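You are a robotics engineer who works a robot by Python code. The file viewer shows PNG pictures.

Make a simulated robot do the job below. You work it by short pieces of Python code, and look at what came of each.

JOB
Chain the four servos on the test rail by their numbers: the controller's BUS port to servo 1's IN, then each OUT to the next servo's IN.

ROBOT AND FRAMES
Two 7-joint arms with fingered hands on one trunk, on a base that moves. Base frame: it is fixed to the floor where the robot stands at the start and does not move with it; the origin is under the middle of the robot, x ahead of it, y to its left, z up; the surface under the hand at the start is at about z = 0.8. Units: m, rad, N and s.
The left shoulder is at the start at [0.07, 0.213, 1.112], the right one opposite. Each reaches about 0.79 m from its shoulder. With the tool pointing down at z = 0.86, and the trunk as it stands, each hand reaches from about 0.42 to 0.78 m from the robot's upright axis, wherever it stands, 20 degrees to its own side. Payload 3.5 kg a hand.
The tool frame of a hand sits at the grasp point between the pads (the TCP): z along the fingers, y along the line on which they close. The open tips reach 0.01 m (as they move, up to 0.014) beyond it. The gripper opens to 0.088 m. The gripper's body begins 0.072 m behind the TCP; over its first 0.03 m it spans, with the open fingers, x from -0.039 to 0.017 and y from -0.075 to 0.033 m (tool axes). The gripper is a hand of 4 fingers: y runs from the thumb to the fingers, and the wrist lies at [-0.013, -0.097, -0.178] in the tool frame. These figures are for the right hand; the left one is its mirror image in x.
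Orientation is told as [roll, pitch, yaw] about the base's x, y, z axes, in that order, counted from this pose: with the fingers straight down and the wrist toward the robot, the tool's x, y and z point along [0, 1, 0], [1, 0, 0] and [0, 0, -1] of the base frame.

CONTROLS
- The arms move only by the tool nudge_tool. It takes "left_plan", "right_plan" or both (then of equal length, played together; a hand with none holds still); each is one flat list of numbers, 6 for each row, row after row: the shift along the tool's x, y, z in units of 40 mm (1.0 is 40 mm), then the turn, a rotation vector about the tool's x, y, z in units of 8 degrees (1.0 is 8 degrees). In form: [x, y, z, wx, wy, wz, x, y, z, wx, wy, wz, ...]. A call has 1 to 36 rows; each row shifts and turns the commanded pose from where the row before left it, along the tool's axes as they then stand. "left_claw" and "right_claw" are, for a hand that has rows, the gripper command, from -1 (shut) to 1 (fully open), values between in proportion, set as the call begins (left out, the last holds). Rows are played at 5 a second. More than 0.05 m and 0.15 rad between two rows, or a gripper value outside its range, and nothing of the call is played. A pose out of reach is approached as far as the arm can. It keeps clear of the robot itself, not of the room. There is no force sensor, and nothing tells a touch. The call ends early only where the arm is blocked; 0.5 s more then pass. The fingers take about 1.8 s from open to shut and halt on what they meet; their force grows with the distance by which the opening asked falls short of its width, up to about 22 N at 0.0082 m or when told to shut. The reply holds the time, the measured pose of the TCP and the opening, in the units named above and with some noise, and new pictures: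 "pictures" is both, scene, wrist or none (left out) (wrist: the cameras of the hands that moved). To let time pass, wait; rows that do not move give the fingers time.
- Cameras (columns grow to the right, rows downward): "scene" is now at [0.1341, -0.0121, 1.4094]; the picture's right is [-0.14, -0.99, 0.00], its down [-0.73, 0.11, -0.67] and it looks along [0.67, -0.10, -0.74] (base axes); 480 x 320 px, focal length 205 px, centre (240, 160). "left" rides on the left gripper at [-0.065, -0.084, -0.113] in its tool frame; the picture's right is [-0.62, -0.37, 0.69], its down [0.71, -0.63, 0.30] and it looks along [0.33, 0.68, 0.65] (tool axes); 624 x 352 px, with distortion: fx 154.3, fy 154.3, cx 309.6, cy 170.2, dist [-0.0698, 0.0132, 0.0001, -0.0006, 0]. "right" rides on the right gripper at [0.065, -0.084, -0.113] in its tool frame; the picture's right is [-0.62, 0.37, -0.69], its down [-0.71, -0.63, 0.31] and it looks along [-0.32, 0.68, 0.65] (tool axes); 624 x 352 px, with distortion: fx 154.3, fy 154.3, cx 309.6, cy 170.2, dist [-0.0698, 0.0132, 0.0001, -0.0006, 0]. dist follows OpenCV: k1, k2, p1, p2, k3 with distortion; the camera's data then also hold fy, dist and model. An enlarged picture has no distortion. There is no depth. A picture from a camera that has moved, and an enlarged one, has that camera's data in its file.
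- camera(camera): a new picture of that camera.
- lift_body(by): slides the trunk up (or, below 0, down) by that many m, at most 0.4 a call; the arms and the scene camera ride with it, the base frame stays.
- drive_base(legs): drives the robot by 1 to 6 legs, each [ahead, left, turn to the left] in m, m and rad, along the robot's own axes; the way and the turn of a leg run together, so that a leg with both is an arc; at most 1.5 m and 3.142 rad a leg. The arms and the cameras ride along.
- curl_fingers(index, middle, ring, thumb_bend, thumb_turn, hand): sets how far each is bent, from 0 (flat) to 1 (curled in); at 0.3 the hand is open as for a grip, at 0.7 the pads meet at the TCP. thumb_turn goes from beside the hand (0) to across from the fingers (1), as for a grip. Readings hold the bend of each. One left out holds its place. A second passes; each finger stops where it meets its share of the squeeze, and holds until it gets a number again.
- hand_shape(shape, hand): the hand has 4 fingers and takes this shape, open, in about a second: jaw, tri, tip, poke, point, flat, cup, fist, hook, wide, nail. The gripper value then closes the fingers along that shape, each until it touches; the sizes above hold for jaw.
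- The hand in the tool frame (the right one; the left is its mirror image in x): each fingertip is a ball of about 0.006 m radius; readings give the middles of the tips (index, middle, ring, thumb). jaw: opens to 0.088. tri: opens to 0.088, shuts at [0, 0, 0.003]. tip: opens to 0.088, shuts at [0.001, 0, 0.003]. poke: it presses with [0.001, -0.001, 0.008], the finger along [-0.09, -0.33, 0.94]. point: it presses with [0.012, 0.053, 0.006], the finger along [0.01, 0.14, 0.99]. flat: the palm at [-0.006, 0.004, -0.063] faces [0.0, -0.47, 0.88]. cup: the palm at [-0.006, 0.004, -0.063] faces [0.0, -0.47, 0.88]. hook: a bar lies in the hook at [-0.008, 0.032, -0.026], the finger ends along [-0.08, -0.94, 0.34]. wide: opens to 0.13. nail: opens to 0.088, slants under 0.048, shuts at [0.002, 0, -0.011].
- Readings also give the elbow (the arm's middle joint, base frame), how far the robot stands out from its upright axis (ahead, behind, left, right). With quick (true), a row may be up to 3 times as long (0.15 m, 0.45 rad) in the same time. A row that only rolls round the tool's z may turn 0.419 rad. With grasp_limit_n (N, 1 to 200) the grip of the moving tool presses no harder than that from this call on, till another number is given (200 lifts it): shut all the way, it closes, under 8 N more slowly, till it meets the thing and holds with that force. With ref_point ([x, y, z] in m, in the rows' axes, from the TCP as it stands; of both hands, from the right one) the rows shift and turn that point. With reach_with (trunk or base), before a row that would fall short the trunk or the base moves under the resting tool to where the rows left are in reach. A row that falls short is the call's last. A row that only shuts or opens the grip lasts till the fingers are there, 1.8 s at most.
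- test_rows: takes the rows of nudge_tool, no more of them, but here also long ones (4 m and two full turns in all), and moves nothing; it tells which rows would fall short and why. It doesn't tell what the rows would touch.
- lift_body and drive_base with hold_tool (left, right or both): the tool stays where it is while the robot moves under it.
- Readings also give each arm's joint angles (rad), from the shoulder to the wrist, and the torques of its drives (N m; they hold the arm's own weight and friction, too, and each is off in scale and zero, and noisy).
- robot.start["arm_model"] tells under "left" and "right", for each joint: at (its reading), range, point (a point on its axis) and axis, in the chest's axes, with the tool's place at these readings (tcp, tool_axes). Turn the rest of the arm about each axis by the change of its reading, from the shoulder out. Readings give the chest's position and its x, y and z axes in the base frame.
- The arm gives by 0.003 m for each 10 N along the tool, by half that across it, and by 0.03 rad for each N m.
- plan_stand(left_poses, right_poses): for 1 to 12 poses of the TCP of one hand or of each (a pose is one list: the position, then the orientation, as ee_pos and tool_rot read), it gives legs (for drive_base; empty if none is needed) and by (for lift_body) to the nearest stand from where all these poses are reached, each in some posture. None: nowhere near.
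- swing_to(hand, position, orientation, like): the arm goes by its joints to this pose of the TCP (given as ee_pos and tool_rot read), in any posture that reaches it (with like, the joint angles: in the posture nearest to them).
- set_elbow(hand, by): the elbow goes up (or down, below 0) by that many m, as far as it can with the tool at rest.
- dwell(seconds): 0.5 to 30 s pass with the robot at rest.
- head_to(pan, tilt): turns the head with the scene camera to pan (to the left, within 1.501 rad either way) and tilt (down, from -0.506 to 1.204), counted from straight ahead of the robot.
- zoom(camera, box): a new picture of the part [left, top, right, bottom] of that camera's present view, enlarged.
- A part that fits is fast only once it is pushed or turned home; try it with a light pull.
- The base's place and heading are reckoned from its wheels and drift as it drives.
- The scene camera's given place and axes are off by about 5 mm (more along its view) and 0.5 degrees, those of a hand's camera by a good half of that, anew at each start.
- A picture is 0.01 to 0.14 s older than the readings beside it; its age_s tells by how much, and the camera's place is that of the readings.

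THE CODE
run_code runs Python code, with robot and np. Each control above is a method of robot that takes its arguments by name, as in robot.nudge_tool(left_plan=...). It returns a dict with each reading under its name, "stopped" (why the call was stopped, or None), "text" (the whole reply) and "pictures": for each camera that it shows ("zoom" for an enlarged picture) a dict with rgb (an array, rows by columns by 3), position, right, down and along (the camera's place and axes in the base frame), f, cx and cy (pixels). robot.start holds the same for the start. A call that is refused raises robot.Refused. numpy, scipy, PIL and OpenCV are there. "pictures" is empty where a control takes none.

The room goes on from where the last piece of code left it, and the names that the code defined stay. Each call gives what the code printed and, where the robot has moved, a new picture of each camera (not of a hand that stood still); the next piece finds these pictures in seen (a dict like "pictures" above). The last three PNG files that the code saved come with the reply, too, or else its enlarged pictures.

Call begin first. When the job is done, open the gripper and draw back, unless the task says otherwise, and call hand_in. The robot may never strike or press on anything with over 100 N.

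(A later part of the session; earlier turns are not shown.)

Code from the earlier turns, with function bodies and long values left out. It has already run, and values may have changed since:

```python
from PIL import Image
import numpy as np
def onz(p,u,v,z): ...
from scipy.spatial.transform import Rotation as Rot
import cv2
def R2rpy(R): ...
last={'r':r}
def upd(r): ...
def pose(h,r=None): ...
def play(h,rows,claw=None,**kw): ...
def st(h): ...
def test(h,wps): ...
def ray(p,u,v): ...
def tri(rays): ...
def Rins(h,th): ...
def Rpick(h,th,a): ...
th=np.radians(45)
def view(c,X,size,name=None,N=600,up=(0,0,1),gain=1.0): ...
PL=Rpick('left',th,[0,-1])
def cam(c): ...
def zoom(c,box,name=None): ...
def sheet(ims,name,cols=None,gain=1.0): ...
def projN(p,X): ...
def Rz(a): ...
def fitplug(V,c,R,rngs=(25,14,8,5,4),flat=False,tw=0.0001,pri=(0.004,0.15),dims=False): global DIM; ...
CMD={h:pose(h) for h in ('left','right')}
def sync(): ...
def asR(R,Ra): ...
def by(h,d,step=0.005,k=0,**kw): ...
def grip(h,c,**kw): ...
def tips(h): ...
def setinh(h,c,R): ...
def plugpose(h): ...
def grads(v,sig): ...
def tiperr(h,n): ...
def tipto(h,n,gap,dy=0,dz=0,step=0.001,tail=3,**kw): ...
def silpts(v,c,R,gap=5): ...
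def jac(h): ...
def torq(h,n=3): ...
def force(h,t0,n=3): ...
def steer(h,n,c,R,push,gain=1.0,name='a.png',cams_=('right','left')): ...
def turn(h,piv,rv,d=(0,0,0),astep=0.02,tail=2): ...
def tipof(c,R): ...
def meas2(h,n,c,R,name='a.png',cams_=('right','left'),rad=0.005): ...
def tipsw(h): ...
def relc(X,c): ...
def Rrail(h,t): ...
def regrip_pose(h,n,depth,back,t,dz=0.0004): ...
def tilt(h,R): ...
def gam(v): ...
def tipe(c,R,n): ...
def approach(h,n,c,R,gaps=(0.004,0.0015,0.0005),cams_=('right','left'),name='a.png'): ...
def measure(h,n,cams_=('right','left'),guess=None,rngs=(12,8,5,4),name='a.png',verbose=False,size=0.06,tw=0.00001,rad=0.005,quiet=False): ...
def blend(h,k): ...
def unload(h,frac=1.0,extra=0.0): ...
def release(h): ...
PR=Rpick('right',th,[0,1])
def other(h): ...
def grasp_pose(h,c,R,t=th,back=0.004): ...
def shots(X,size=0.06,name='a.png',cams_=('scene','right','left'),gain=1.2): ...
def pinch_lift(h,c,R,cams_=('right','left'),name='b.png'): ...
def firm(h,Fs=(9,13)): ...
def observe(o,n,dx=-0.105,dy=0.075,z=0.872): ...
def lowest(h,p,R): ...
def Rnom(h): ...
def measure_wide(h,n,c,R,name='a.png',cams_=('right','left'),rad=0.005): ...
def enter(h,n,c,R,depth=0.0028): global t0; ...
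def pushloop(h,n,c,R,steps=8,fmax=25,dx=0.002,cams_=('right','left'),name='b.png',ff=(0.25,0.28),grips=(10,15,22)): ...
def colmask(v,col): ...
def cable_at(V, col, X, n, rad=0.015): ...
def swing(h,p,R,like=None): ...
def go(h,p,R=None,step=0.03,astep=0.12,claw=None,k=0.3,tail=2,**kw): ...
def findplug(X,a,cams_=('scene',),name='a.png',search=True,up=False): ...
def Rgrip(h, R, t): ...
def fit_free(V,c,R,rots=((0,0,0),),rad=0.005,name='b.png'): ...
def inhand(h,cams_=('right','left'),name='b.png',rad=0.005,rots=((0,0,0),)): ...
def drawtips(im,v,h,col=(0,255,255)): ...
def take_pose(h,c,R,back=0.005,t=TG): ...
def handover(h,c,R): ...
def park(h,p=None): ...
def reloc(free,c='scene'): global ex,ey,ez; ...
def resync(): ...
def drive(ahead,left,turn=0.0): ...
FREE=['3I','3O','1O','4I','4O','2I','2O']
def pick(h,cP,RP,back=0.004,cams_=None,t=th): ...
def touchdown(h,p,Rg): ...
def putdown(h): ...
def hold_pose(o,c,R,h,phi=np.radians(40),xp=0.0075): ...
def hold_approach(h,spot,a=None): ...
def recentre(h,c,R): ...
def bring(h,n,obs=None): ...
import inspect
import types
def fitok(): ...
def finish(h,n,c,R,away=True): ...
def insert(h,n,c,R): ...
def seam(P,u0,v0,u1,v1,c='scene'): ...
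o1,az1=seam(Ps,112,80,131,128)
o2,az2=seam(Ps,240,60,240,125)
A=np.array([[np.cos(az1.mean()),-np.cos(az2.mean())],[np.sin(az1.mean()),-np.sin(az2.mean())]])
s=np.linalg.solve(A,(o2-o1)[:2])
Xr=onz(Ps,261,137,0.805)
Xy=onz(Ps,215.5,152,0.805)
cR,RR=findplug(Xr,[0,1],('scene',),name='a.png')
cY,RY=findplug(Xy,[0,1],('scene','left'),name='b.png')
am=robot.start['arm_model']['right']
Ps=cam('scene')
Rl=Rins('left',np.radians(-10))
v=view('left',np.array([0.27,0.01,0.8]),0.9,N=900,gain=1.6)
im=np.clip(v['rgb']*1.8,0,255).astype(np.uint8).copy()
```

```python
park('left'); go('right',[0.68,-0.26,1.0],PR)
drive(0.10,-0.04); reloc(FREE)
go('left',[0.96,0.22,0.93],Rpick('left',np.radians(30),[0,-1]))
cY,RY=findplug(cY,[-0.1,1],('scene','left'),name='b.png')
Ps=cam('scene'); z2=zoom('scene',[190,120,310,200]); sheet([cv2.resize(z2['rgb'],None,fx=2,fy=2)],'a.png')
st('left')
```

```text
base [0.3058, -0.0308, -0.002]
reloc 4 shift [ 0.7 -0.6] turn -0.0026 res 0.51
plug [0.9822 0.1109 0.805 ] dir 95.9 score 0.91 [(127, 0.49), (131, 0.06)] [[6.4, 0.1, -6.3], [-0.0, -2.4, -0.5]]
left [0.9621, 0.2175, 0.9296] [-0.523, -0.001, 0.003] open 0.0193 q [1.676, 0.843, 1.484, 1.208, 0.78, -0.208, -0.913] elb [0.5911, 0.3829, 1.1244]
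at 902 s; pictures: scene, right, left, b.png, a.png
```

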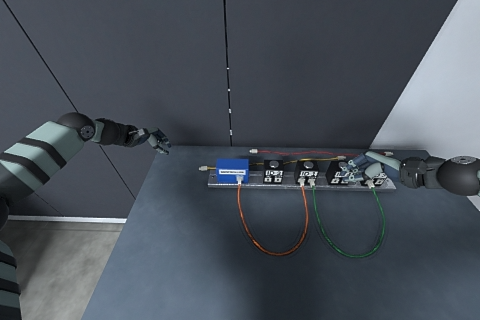

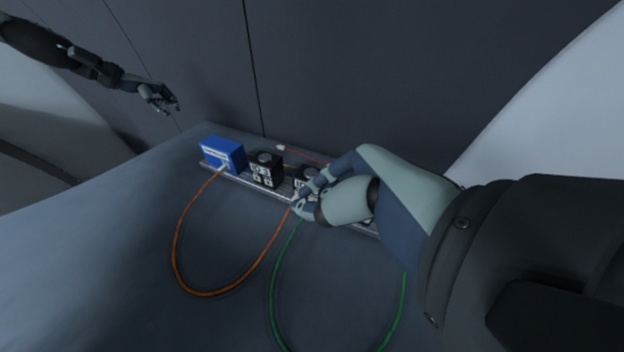

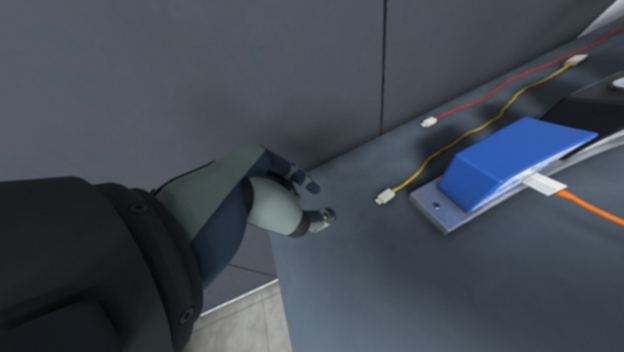

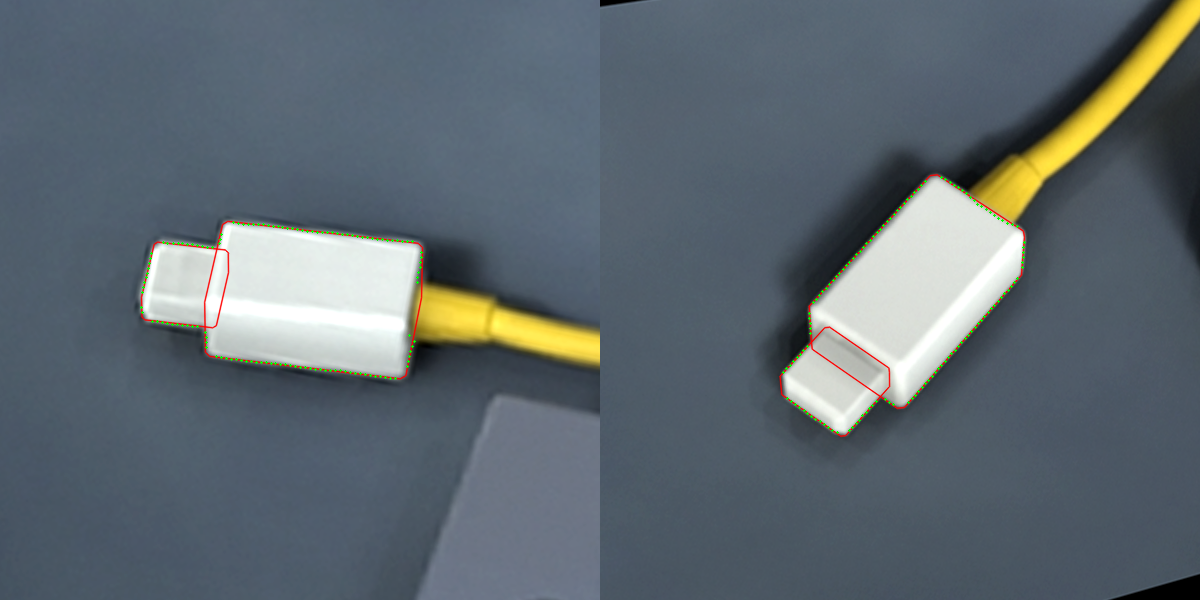

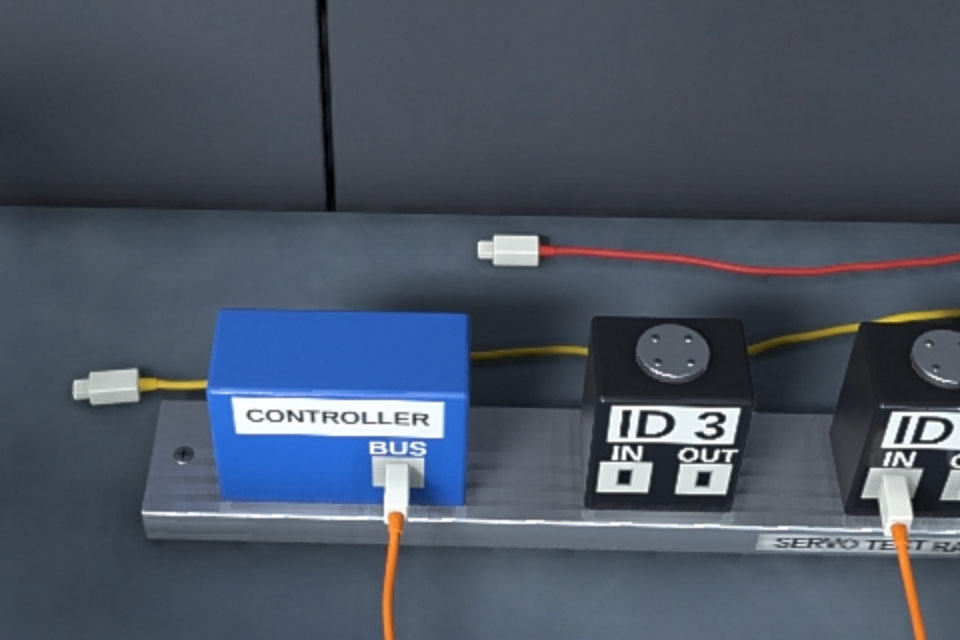

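```python
h='left'
p_,Rg=grasp_pose(h,cY,RY@Rz(np.pi),t=np.radians(30),back=0.001)
print(test(h,[(p_+[0,0.02,0.05],Rg),(p_,Rg),([0.96,0.2,1.1],Rg),([0.92,0.22,1.25],Rg)]))
go(h,p_+[0,0.02,0.045],Rg,claw=-0.42,grasp_limit_n=6,step=0.015,k=0.5)
c1,R1=findplug(cY,RY[:,0],('left',),name='b.png',search=False)
print([t.round(4) for t in tipsw(h)])
```

```text
every row is in reach
left fingertips at the last pose, as now bent (base frame): [[0.935, 0.222, 1.247], [0.913, 0.248, 1.281], [0.909, 0.263, 1.279], [0.902, 0.219, 1.247]]
plug [0.9831 0.1106 0.805 ] dir 96.1 score 0.79 [(115, 0.06)] [[0.0, -0.0, -0.3]]
[array([1.001 , 0.1322, 0.8526]), array([0.9628, 0.1287, 0.853 ])]
at 904 s; pictures: scene, left, b.png
```

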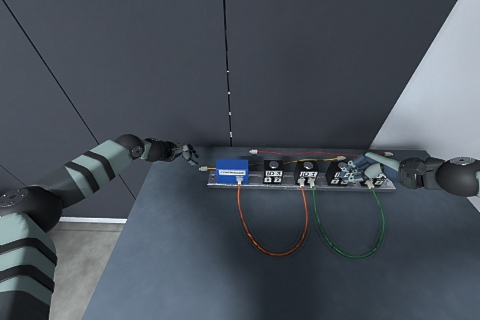

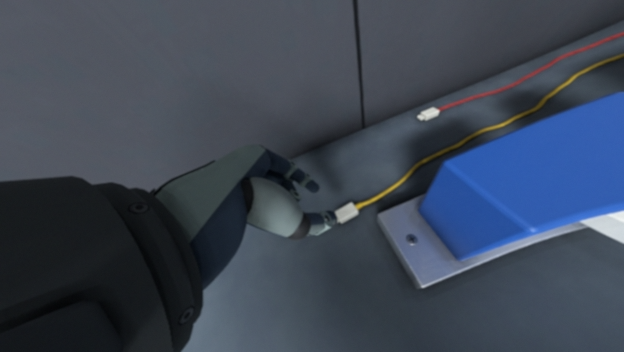

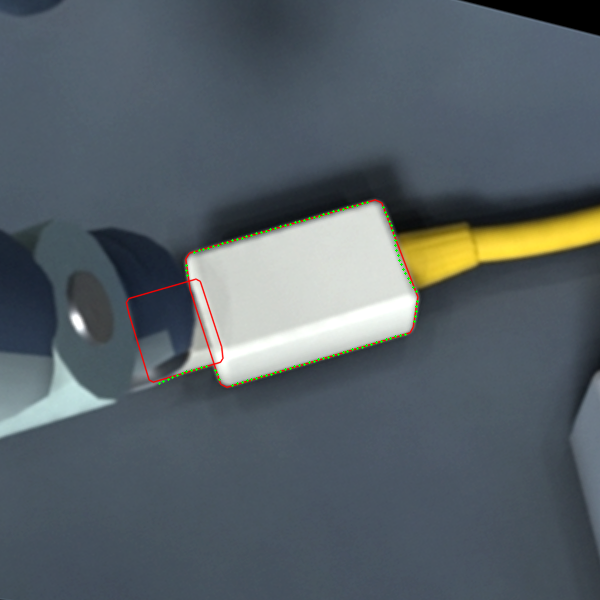

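```python
def pinch(h,cP,RP,p_,Rg,cams_):
    go(h,p_+[0,0,0.025],Rg,k=0.4,step=0.012); touchdown(h,p_,Rg)
    grip(h,-0.6,grasp_limit_n=6); grip(h,-1,grasp_limit_n=6); play(h,[0.]*24)
    by(h,[0,0,0.004],step=0.001,tail=1); by(h,[0,0,0.012],step=0.002)
    setinh(h,cP+[0,0,0.0145],RP); print('tips',tips(h))
    return inhand(h,cams_=cams_)
p_,Rg=grasp_pose(h,c1,R1@Rz(np.pi),t=np.radians(30),back=0.0)
c,R=pinch(h,c1,R1,p_,Rg,('left','scene'))
```

```text
down to 0.8093 [-0.2, 1.0, -2.3, -3.8]
tips (array([-0.0014,  0.0124,  0.0025]), array([ 0.0002, -0.0113,  0.0032]))
fit score 0.38 (0, 0, 0) [(100, 0.41), (78, 0.5)] miss [0.2, 0.2]
moved in hand [-0.6 -1.5 -0.9] [-4.1 -2.1 -3.4] tips [[0.4, -11.8, 5.3], [0.0, 12.0, 5.6]]
at 919 s; pictures: scene, left, b.png
```

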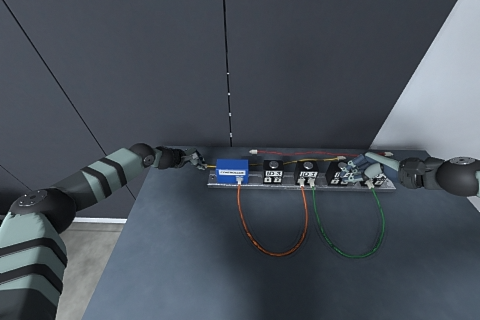

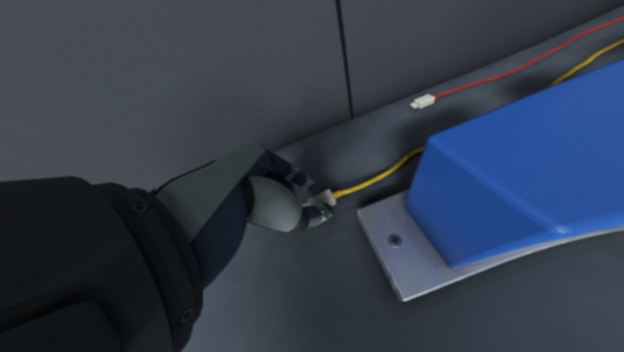

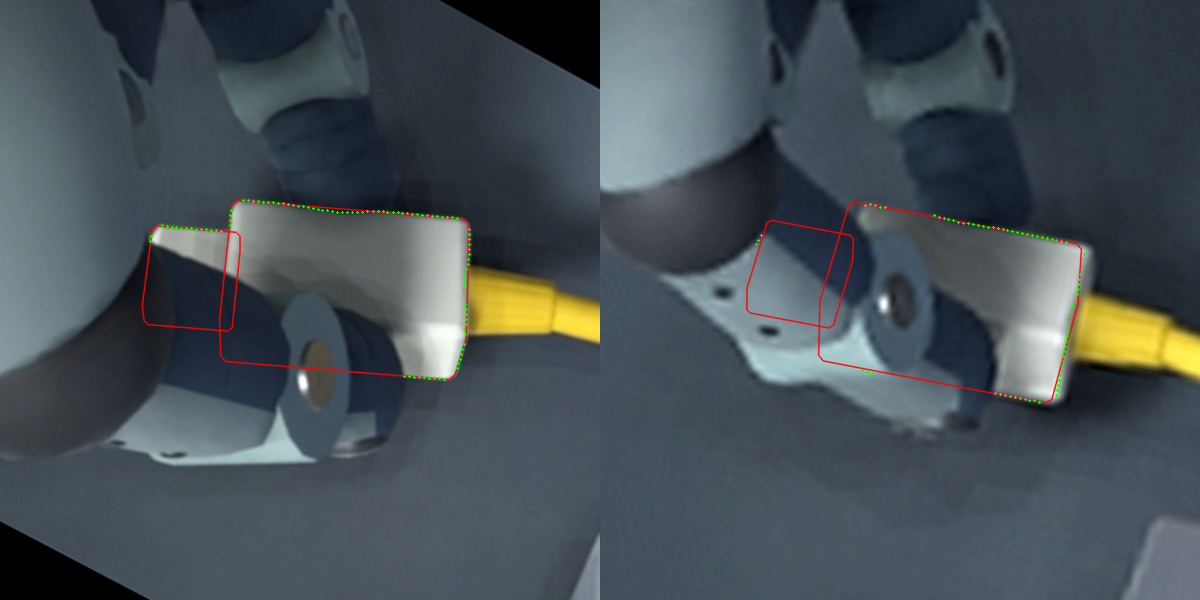

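```python
by(h,[0,0.03,0.05],step=0.006)
print(test('right',[([0.80,0.02,0.99],PR)]).split('\n')[0])
go('right',[0.80,0.02,0.99],PR)
c,R=inhand(h,cams_=('left','right'),rots=[(0,0,0),(0,-8,0),(0,8,0)])
print(tips(h))
```

```text
every row is in reach
fit score 0.42 (0, 0, 0) [(96, 0.76), (61, 0.51)] miss [0.9, 0.9]
moved in hand [ 0.7 -0.4  0.1] [ 3.2 -0.2  0.8] tips [[-0.4, -11.0, 5.8], [-0.4, 11.9, 6.0]]
(array([-0.0014,  0.0124,  0.0025]), array([-0.0005, -0.0105,  0.0021]))
at 926 s; pictures: scene, right, left, b.png
```

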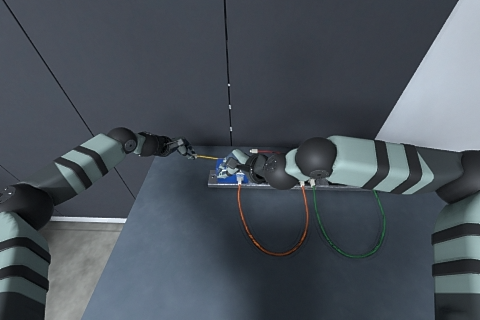

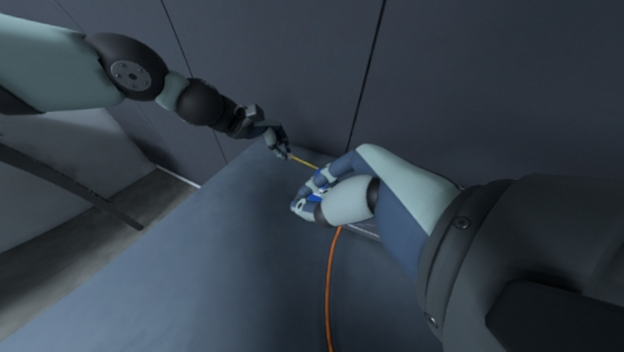

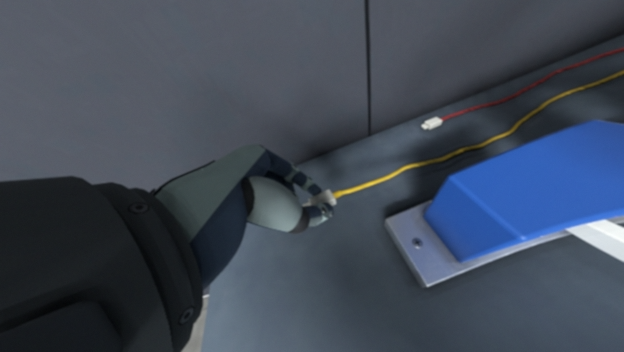

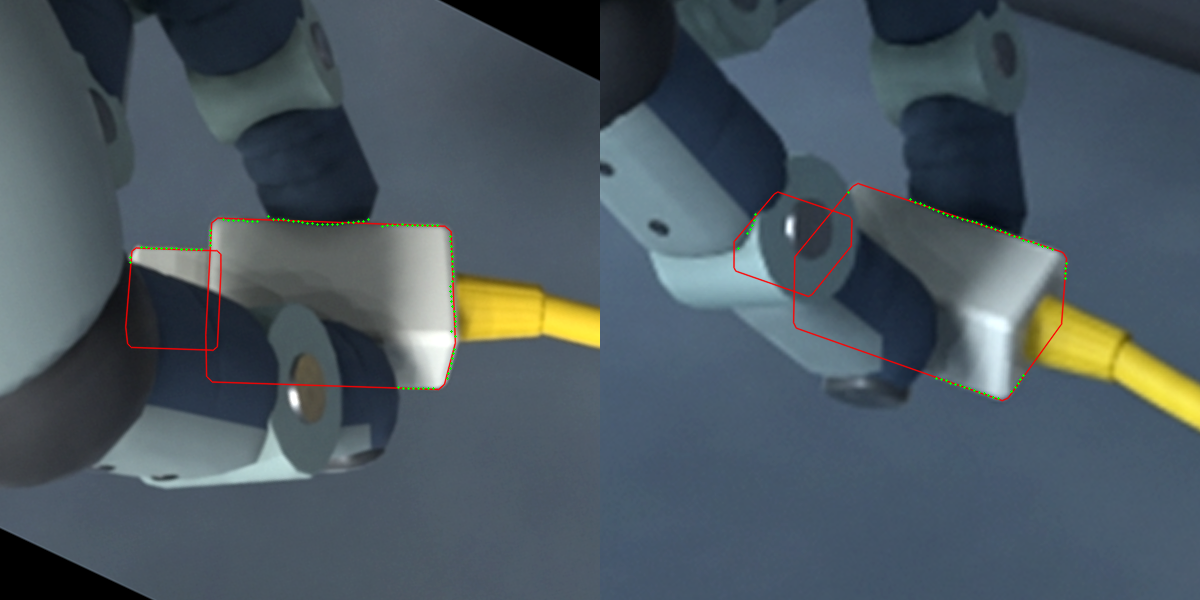

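```python
go('right',[0.76,-0.05,1.0],PR)
by(h,[0,0.025,-0.02],step=0.006)
putdown(h)
c,R=plugpose(h); 
go(h,CMD[h][0]+[0,0.03,0.01],Rpick('left',th,[0.1,-1]),step=0.01,k=0.4)
c1,R1=findplug(c,[-0.1,1],('left',),name='b.png')
```

```text
plug [0.9846 0.1661 0.805 ] dir 95.9 score 0.72 [(104, 0.03)] [[0.0, -0.0, -1.2]]
at 936 s; pictures: scene, right, left, b.png
```

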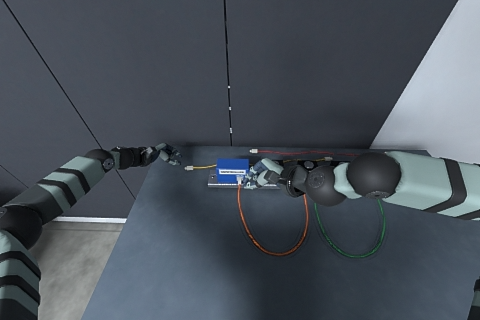

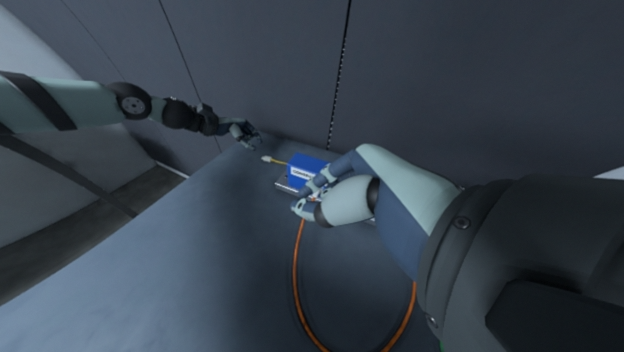

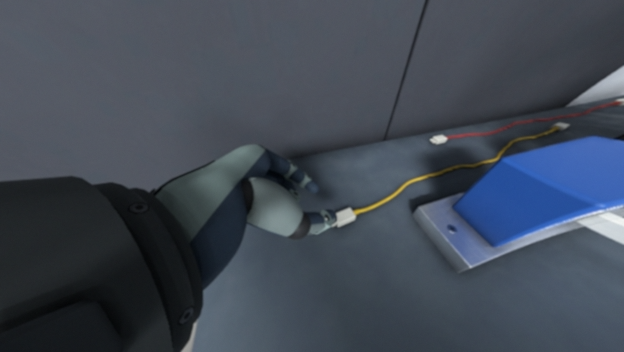

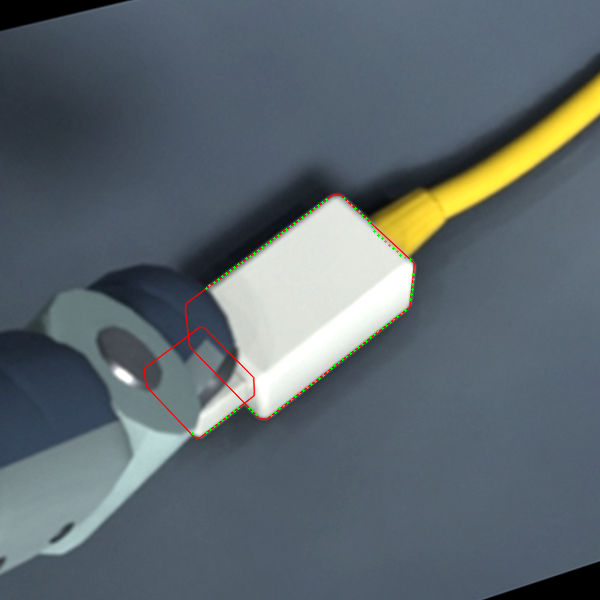

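```python
go('right',[0.80,0.02,0.99],PR)
p_,Rg=grasp_pose(h,c1,R1@Rz(np.pi),t=np.radians(48),back=-0.001)
grip(h,-0.42,grasp_limit_n=6)
c,R=pinch(h,c1,R1,p_,Rg,('left','right'))
```

```text
down to 0.8088 [0.1, -0.3, -0.5, -2.8]
tips (array([-0.0005,  0.0119,  0.0023]), array([-0.0009, -0.0123,  0.0021]))
fit score 0.47 (0, 0, 0) [(85, 0.52), (82, 0.51)] miss [0.4, 0.4]
moved in hand [ 0.7 -1.5 -0.5] [-3.5 -0.2 -1.4] tips [[-1.4, -11.2, 4.8], [-2.1, 12.9, 6.7]]
at 952 s; pictures: scene, right, left, b.png
```

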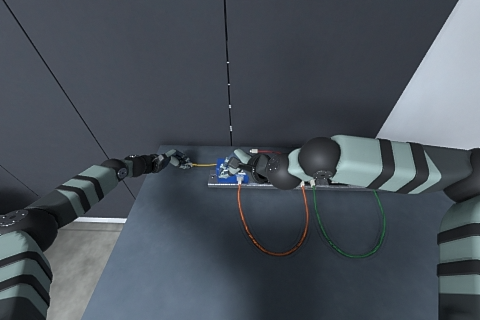

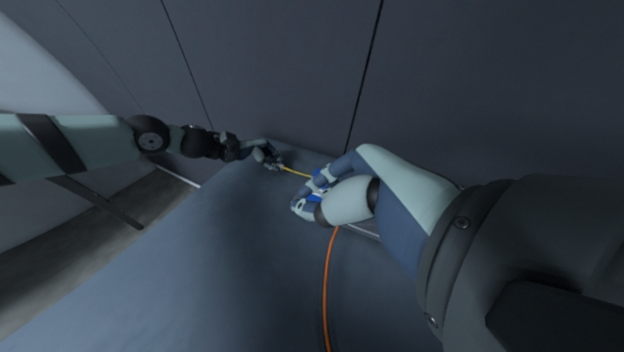

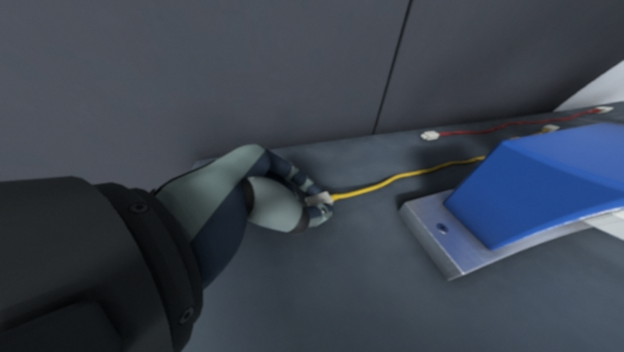

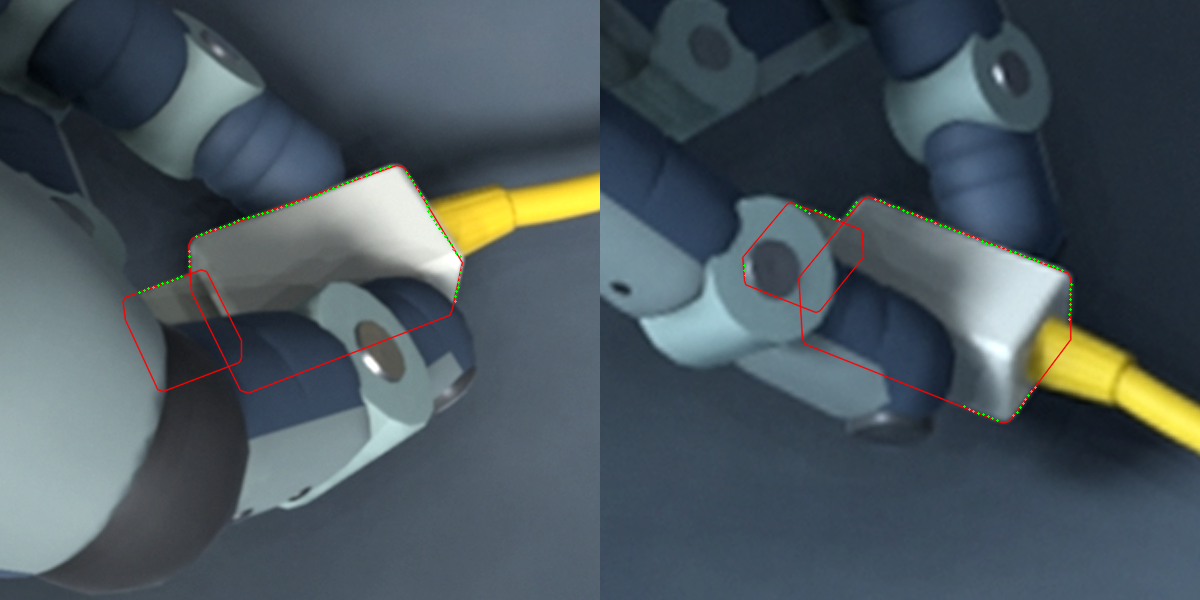

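```python
es=[]
for i in range(4):
    play(h,[0.]*6); es.append(pose(h)[0]-CMD[h][0])
print(np.round(np.array(es)*1000,1))
c,R=inhand(h,cams_=('left','right'))
pm,Rm=pose(h); print([((R.T@(pm+Rm@t-c))*1000).round(1) for t in tips(h)])
sheet([drawtips(im,v,h) for im,v in zip(fitplug.ims,fit_free.V)],'b.png')
```

```text
[[ 0.1  0.9 -1.7]
 [ 0.1  0.8 -1.7]
 [ 0.1  0.8 -1.7]
 [-0.   0.8 -1.7]]
fit score 0.49 (0, 0, 0) [(85, 0.52), (85, 0.53)] miss [0.3, 0.3]
moved in hand [-0.1  0.1  0.2] [-0.2 -1.1  0.3] tips [[-1.3, -11.4, 4.7], [-1.8, 12.8, 6.7]]
[array([ -0.5, -11.3,   3. ]), array([-1. , 12.8,  4.9])]
at 953 s; pictures: scene, b.png
```

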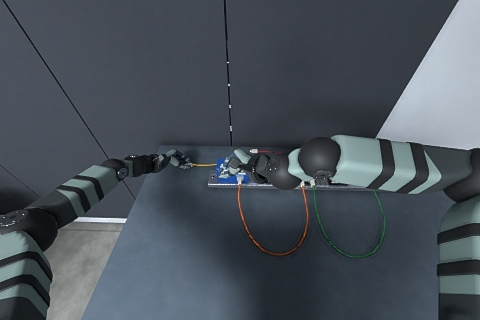

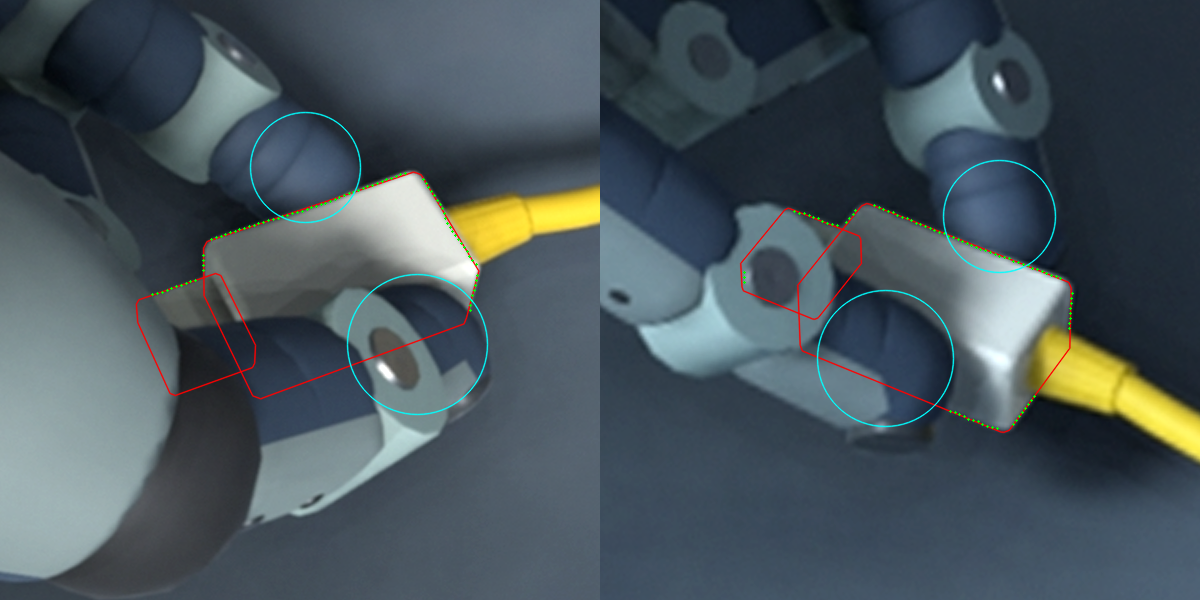

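```python
def sep(h):
    a,b=tips(h); return round(float(np.linalg.norm(a-b))*1000,1)
go('right',[0.74,-0.22,1.0],PR)
Rt1=Rpick('left',np.radians(30),[0.05,-1]); Rt2=Rpick('left',np.radians(10),[0.05,-1])
Ry=lambda a: Rot.from_rotvec([0,np.radians(a),0]).as_matrix()
print(test(h,[([0.99,0.17,0.92],Rt1),([0.99,0.17,1.08],Rt2),([0.98,0.19,1.24],Ry(-20)@Rt2)]))
go(h,[0.99,0.17,0.92],Rt1,step=0.012,astep=0.05); print(sep(h))
go(h,[0.99,0.17,1.08],Rt2,step=0.015,astep=0.05); print(sep(h)); st(h)
```

```text
every row is in reach
left fingertips at the last pose, as now bent (base frame): [[0.993, 0.189, 1.24], [0.963, 0.203, 1.278], [0.959, 0.218, 1.281], [0.971, 0.187, 1.233]]
24.2
24.2
left [0.9906, 0.1701, 1.0783] [-0.174, -0.001, 0.05] open 0.0137 q [2.103, 0.354, 1.185, 0.806, 1.114, -0.298, -0.894] elb [0.6281, 0.2616, 1.241]
at 963 s; pictures: scene, right, left
```

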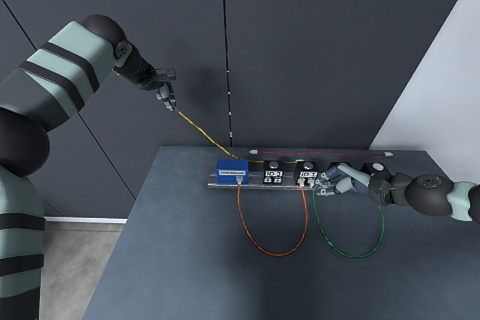

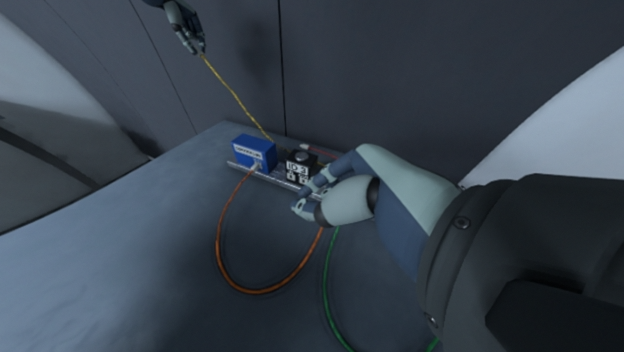

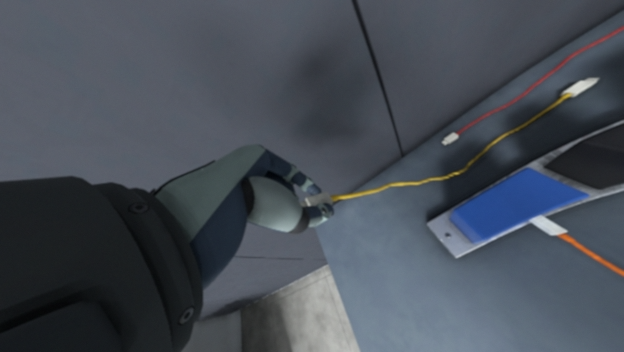

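```python
go(h,[0.98,0.19,1.18],Ry(-15)@Rpick('left',np.radians(0),[0.05,-1]),step=0.015,astep=0.05); print(sep(h))
r=upd(robot.lift_body(by=0.16)); sync(); print(sep(h),r['trunk travel left (down, up)']); st(h)
Rt3=Ry(-25)@Rpick('left',np.radians(-10),[0.05,-1])
print(test(h,[([0.96,0.20,1.42],Rt3),([0.70,0.18,1.44],Rt3)]))
```

```text
24.2
24.2 [-0.831, 0.009]
left [0.9797, 0.19, 1.3382] [-0.014, -0.258, 0.051] open 0.0136 q [2.285, 0.44, 1.25, 1.023, 1.152, -0.03, -0.908] elb [0.5921, 0.2815, 1.4465]
left hand would fall short: row 3 (row 3: joint 1, 5 at its end (1 is at the shoulder); short by 0.059 m and 0.0 rad; another posture of the arm reaches the last pose; with reach_with the robot looks for a place from which the rows are in reach)
left fingertips at the last pose, as now bent (base frame): [[0.711, 0.18, 1.442], [0.677, 0.178, 1.48], [0.671, 0.19, 1.487], [0.689, 0.178, 1.433]]
at 968 s; pictures: scene, right, left
```

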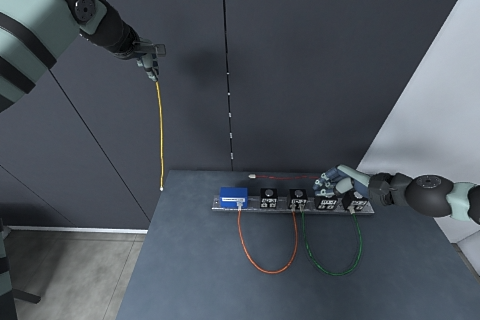

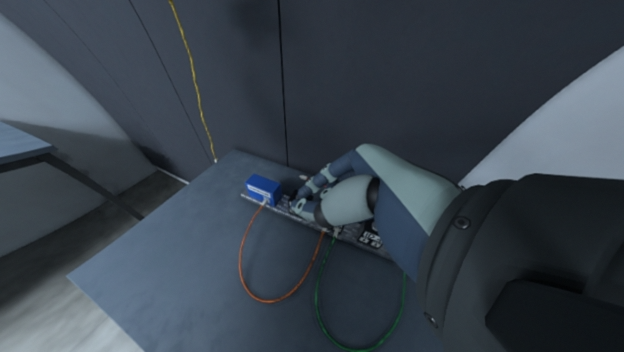

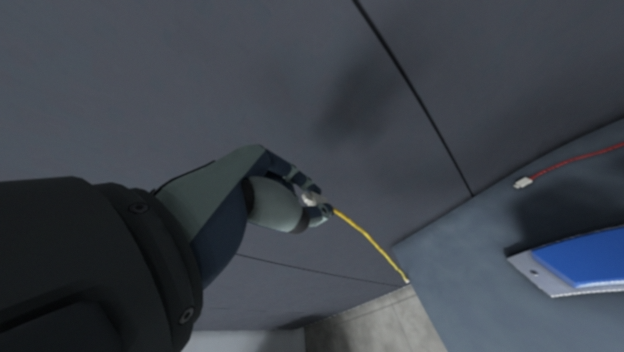

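```python
r=upd(robot.dwell(seconds=1.0)); print(sep(h))
Ps=cam('scene'); Pr=cam('right')
z1=zoom('scene',[120,140,240,220]); z2=zoom('right',[170,110,290,190]); z3=zoom('scene',[110,30,230,110])
sheet([z1,z2,z3],'a.png',gain=1.2)
```

```text
24.2
at 970 s; pictures: scene, a.png
```

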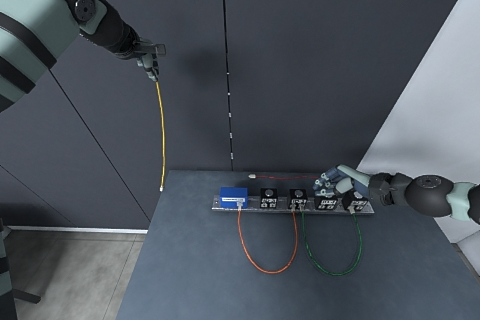

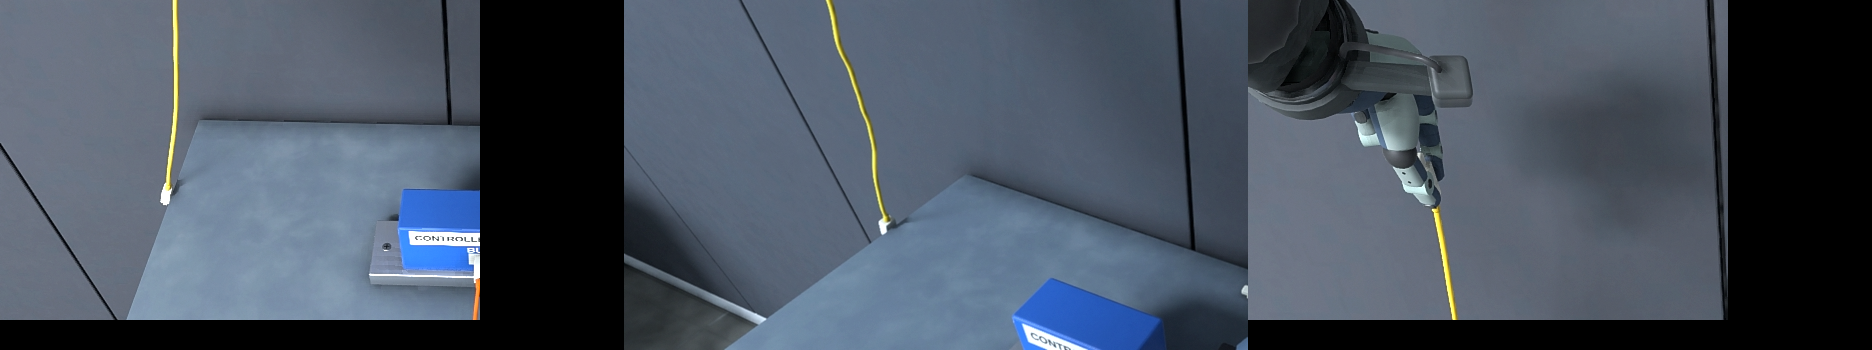

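```python
Rt3=Ry(-30)@Rpick('left',np.radians(0),[0.05,-1])
print(test(h,[([0.97,0.29,1.345],Rt3),([0.96,0.29,1.42],Rt3),([0.90,0.2,1.43],Ry(-12)@Rt3)]).split('\n')[0])
go(h,[0.97,0.29,1.345],Rt3,step=0.008,astep=0.04); print(sep(h))
go(h,[0.96,0.29,1.42],Rt3,step=0.008,astep=0.04); print(sep(h))
go(h,[0.90,0.20,1.43],Ry(-12)@Rt3,step=0.008,astep=0.04); print(sep(h)); st(h)
```

```text
every row is in reach
24.2
24.2
24.2
left [0.8997, 0.1994, 1.4296] [-0.045, -0.731, 0.064] open 0.0137 q [2.52, 0.831, 1.318, 1.763, 1.07, 0.405, -0.658] elb [0.5106, 0.3801, 1.4424]
at 981 s; pictures: scene, left
```

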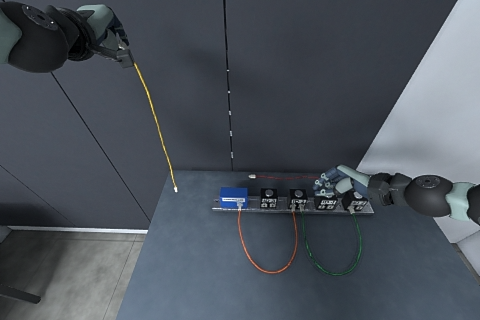

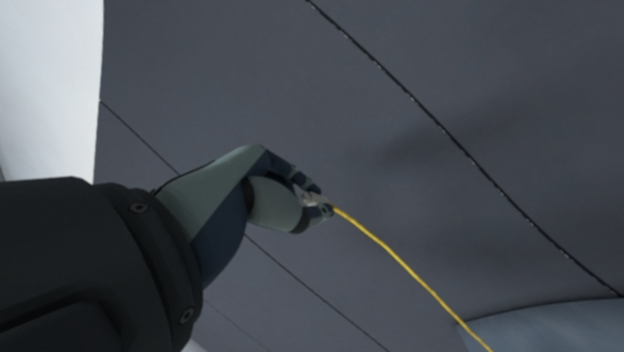

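```python
go('right',[0.74,-0.45,1.16],PR)
drive(-0.17,0.0); print(sep(h))
r=upd(robot.dwell(seconds=1.5))
bx,by_,_=last['r']['robot x, y, heading']
Rt4=Rz(-0.45)@CMD[h][1]
print(test(h,[([bx+0.55,by_+0.05,1.43],Rz(-0.25)@CMD[h][1]),([bx+0.56,by_-0.10,1.43],Rt4),([bx+0.62,by_-0.14,1.40],Rt4)]).split('\n')[0])
```

```text
base [0.1328, -0.0301, -0.001]
24.0
every row is in reach
at 997 s; pictures: scene, right, left
```

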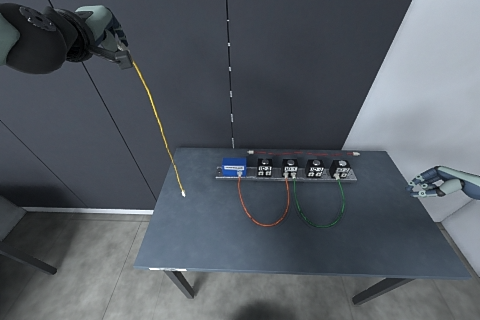

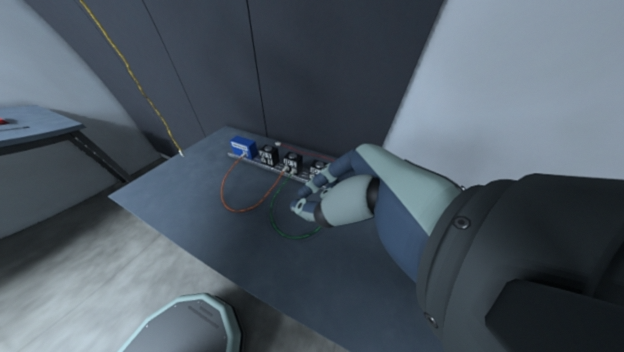

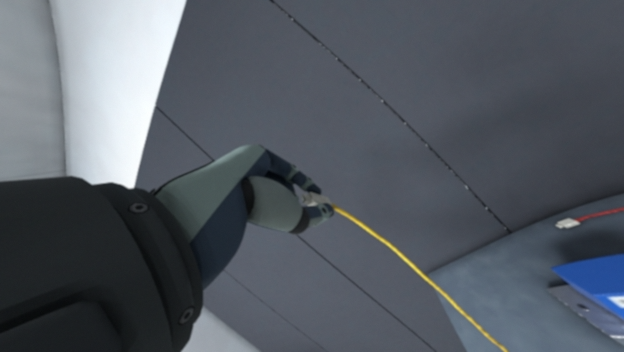

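```python
R0=CMD[h][1]
go(h,[bx+0.55,by_+0.05,1.43],Rz(-0.25)@R0,step=0.012,astep=0.04); go(h,[bx+0.55,by_-0.10,1.43],Rt4,step=0.012,astep=0.04); print(sep(h))
r=upd(robot.drive_base(legs=[[0,-0.46,0]])); sync(); print(r['robot x, y, heading'],sep(h))
r=upd(robot.dwell(seconds=2)); st(h)
```

```text
1, -0.03]
right_elbow: [0.2062, -0.5383, 1.2655]
left joints allow a turn about the tool's z of: [3.84, -1.396]
trunk travel left (down, up): [-0.831, 0.009]
robot x, y, heading: [0.1328, -0.03, -0.001]
stands out: [0.567, 0.265, 0.396, 0.605]
chest position: [0.1385, -0.0322, 1.268]
chest axes: [[1.0, -0.0013, -0.0022], [0.0013, 1.0, 0.0014], [0.0022, -0.0014, 1.0]]
head pan, tilt: [0.002, 0.798]
Traceback (most recent call last):
  File "code133", line 2, in <module>
    go(h,[bx+0.55,by_+0.05,1.43],Rz(-0.25)@R0,step=0.012,astep=0.04); go(h,[bx+0.55,by_-0.10,1.43],Rt4,step=0.012,astep=0.04); print(sep(h))
    ~~^^^^^^^^^^^^^^^^^^^^^^^^^^^^^^^^^^^^^^^^^^^^^^^^^^^^^^^^^^^^^^
  File "code77", line 11, in go
    CMD[h]=pose(h); print(r['text'][-400:]); raise RuntimeError('move of %s fell short'%h)
                                             ^^^^^^^^^^^^^^^^^^^^^^^^^^^^^^^^^^^^^^^^^^^^^
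RuntimeError: move of left fell short
at 1005 s; pictures: scene, left
```

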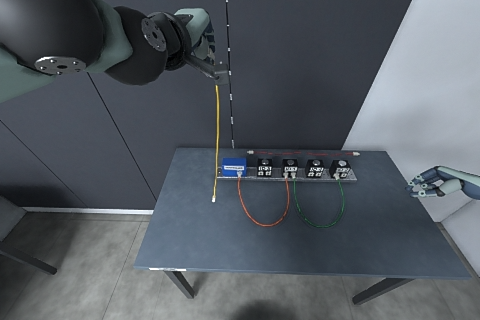

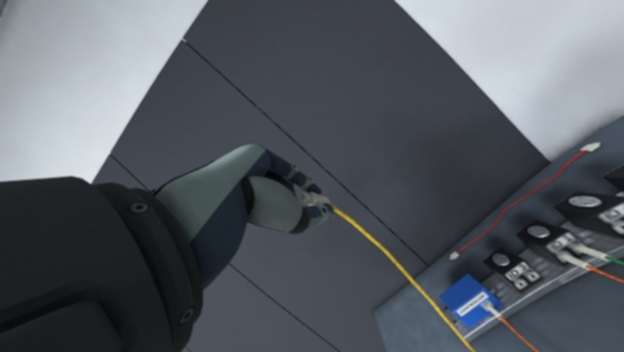

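```python
print(last['r']['stopped']); print(last['r']['text'][:500]); st(h); print(sep(h))
```

```text
None
clock: 1005.1
left_ee_pos: [0.6856, 0.0197, 1.431]
left_tool_rot: [-0.048, -0.733, -0.185]
left_opening: 0.0136
left_shape: tip
left_bend: [0.65, 0.98, 0.99, 0.65, 1.0]
left_fingertips: [[-0.0005, 0.0119, 0.0023], [0.0075, -0.0036, -0.0452], [0.0212, -0.0057, -0.052], [-0.0008, -0.0121, 0.003]]
left_joint angles: [2.517, 0.527, 1.433, 1.836, 1.091, 0.375, -0.391]
left_joint torques: [8.81, -0.31, 4.77, -4.06, -0.59, 0.6, -0.02]
left_elbow: [0.3672, 0.3076, 1.4862]
right_ee_pos: [0.5669, -0.4497,
left [0.6856, 0.0197, 1.431] [-0.048, -0.733, -0.185] open 0.0136 q [2.517, 0.527, 1.433, 1.836, 1.091, 0.375, -0.391] elb [0.3672, 0.3076, 1.4862]
24.0
at 1005 s; pictures: none, as the robot has not moved
```

```python
pm,Rm=pose(h); print(bx,by_,pm,R2rpy(R0),R2rpy(Rz(-0.25)@R0),R2rpy(Rt4), Rot.from_matrix(Rm@(Rz(-0.25)@R0).T).as_rotvec())
print(last['r']['text'])
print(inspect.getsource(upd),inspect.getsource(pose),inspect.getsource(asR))
```

```text
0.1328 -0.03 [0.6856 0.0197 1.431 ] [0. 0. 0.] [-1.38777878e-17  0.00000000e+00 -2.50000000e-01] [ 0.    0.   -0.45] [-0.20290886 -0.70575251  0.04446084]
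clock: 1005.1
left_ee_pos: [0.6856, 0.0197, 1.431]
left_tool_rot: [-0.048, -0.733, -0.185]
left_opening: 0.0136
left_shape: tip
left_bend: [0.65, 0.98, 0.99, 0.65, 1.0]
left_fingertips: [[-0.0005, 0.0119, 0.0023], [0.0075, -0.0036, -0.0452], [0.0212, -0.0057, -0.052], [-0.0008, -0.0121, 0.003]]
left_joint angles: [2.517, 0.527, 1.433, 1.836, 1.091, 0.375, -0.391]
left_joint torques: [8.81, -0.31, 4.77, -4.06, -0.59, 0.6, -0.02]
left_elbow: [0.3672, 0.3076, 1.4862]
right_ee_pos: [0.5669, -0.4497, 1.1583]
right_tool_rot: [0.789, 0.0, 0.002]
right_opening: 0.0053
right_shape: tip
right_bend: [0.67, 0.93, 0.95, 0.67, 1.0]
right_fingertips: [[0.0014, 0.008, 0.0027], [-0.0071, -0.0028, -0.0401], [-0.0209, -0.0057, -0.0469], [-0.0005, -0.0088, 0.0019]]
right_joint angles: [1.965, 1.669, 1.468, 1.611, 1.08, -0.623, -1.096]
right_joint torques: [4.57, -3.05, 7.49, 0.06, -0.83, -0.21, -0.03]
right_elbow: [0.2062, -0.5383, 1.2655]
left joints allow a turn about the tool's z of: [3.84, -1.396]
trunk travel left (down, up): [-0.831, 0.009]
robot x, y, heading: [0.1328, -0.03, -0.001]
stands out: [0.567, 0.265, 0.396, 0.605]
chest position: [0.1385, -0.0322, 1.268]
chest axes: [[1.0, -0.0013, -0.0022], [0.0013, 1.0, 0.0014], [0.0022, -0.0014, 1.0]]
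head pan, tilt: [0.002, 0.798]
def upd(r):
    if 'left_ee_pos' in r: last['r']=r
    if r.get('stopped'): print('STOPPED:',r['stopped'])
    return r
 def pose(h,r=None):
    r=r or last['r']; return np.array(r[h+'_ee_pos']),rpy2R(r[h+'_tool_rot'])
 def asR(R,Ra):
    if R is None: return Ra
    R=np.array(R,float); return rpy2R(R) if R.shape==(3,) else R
at 1005 s; pictures: none, as the robot has not moved
```

```python
R0=np.array([[0,1,0],[1,0,0],[0,0,-1.]]); sync(); print(R2rpy(CMD['left'][1]),R2rpy(CMD['right'][1]),R2rpy(PL))
import dis,builtins
def gl(code):
    s={i.argval for i in dis.get_instructions(code) if i.opname in('LOAD_GLOBAL','STORE_GLOBAL')}
    for k in code.co_consts:
        if isinstance(k,types.CodeType): s|=gl(k)
    return s
used={}
for k_,v_ in list(globals().items()):
    if isinstance(v_,types.FunctionType) and v_.__globals__ is globals():
        for g_ in gl(v_.__code__):
            if g_ in globals() and not isinstance(globals()[g_],(types.FunctionType,types.ModuleType,type)): used.setdefault(g_,[]).append(k_)
print({k_:(v_ if len(v_)<4 else len(v_)) for k_,v_ in used.items()})
```

```text
[-0.048 -0.733 -0.185] [0.789 0.    0.002] [-0.78539816  0.          0.        ]
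{'R0': ['rpy2R', 'R2rpy'], 'last': 11, 'robot': 8, 'OBS': ['collect', 'resid'], 'SOCK': 13, 'names': ['unpack', 'railframe'], 'cams': ['unpack', 'resid'], 'E': ['fix'], 'DIM': 10, 'MP': ['f'], 'V': ['f'], 'NOSE': 8, 'CMD': 17, 'VV': ['snap'], 'INH': ['setinh', 'plugpose', 'toolfor'], 'ex': 21, 'ey': 19, 'ez': 21, 'FR': ['frame_off', 'drawsock', 'register'], 't0': 4, 'MID': ['regrip_pose', 'take_pose', 'hold_pose'], 'DZ': 4, 'th': ['observe'], 'CAMT': ['lowest'], 'PL': ['park'], 'PR': ['park']}
at 1005 s; pictures: none, as the robot has not moved
```

```python
Rt4=Rz(-0.2)@CMD[h][1]
go(h,[bx+0.55,by_-0.10,1.43],Rt4,step=0.012,astep=0.04); print(sep(h))
r=upd(robot.drive_base(legs=[[0,-0.46,0]])); sync(); print(r['robot x, y, heading'],sep(h))
r=upd(robot.dwell(seconds=2)); st(h)
```

```text
24.0
[0.1338, -0.4891, -0.008] 24.0
left [0.6812, -0.5939, 1.4306] [-0.046, -0.734, -0.391] open 0.0136 q [2.452, 0.192, 1.466, 1.576, 0.939, 0.353, -0.433] elb [0.3969, -0.2484, 1.49]
at 1020 s; pictures: scene, right, left
```

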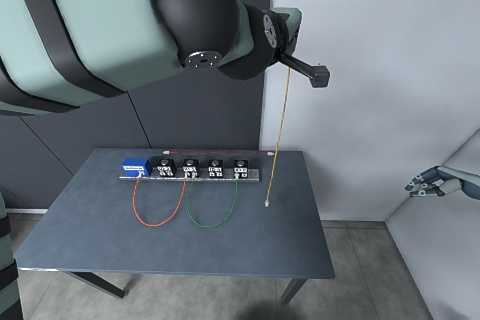

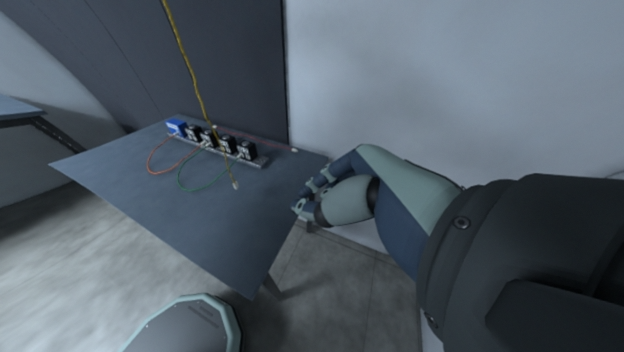

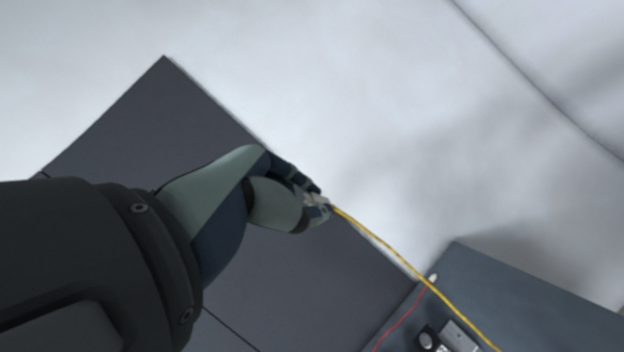

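```python
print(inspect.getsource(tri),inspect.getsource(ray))
Ps=cam('scene'); Pr=cam('right')
def tri2(P1,uv1,P2,uv2):
    o1,d1=ray(P1,*uv1); o2,d2=ray(P2,*uv2); s=np.linalg.lstsq(np.array([d1,-d2]).T,o2-o1,rcond=None)[0]
    a,b=o1+s[0]*d1,o2+s[1]*d2; return (a+b)/2,np.linalg.norm(a-b)
print(tri2(Ps,(267,204),Pr,(236,186)))
print('green apex',onz(Ps,212,226,0.803),'green right',onz(Ps,236,200,0.803),'orange apex',onz(Ps,152,225,0.803),'front edge',onz(Ps,240,276,0.8),'right edge',onz(Ps,320,220,0.8))
Rc=CMD[h][1]
print(test(h,[([0.735,-0.62,1.40],Rc),([0.735,-0.62,1.37],Rc)]).split('\n')[0])
```

```text
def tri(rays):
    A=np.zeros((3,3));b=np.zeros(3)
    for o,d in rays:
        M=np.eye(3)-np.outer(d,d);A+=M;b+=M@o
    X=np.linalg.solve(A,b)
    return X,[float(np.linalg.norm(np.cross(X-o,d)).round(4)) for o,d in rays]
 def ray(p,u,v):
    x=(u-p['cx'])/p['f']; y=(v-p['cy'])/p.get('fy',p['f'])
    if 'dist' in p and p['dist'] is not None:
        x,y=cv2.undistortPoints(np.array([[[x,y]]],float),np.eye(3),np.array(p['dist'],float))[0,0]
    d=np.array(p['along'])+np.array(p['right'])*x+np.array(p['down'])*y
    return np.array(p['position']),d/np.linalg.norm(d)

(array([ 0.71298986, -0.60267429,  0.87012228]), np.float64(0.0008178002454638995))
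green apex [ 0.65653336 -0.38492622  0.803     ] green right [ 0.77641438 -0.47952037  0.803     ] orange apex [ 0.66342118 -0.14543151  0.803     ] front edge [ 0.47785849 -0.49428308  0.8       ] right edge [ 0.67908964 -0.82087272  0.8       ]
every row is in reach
at 1025 s; pictures: scene
```

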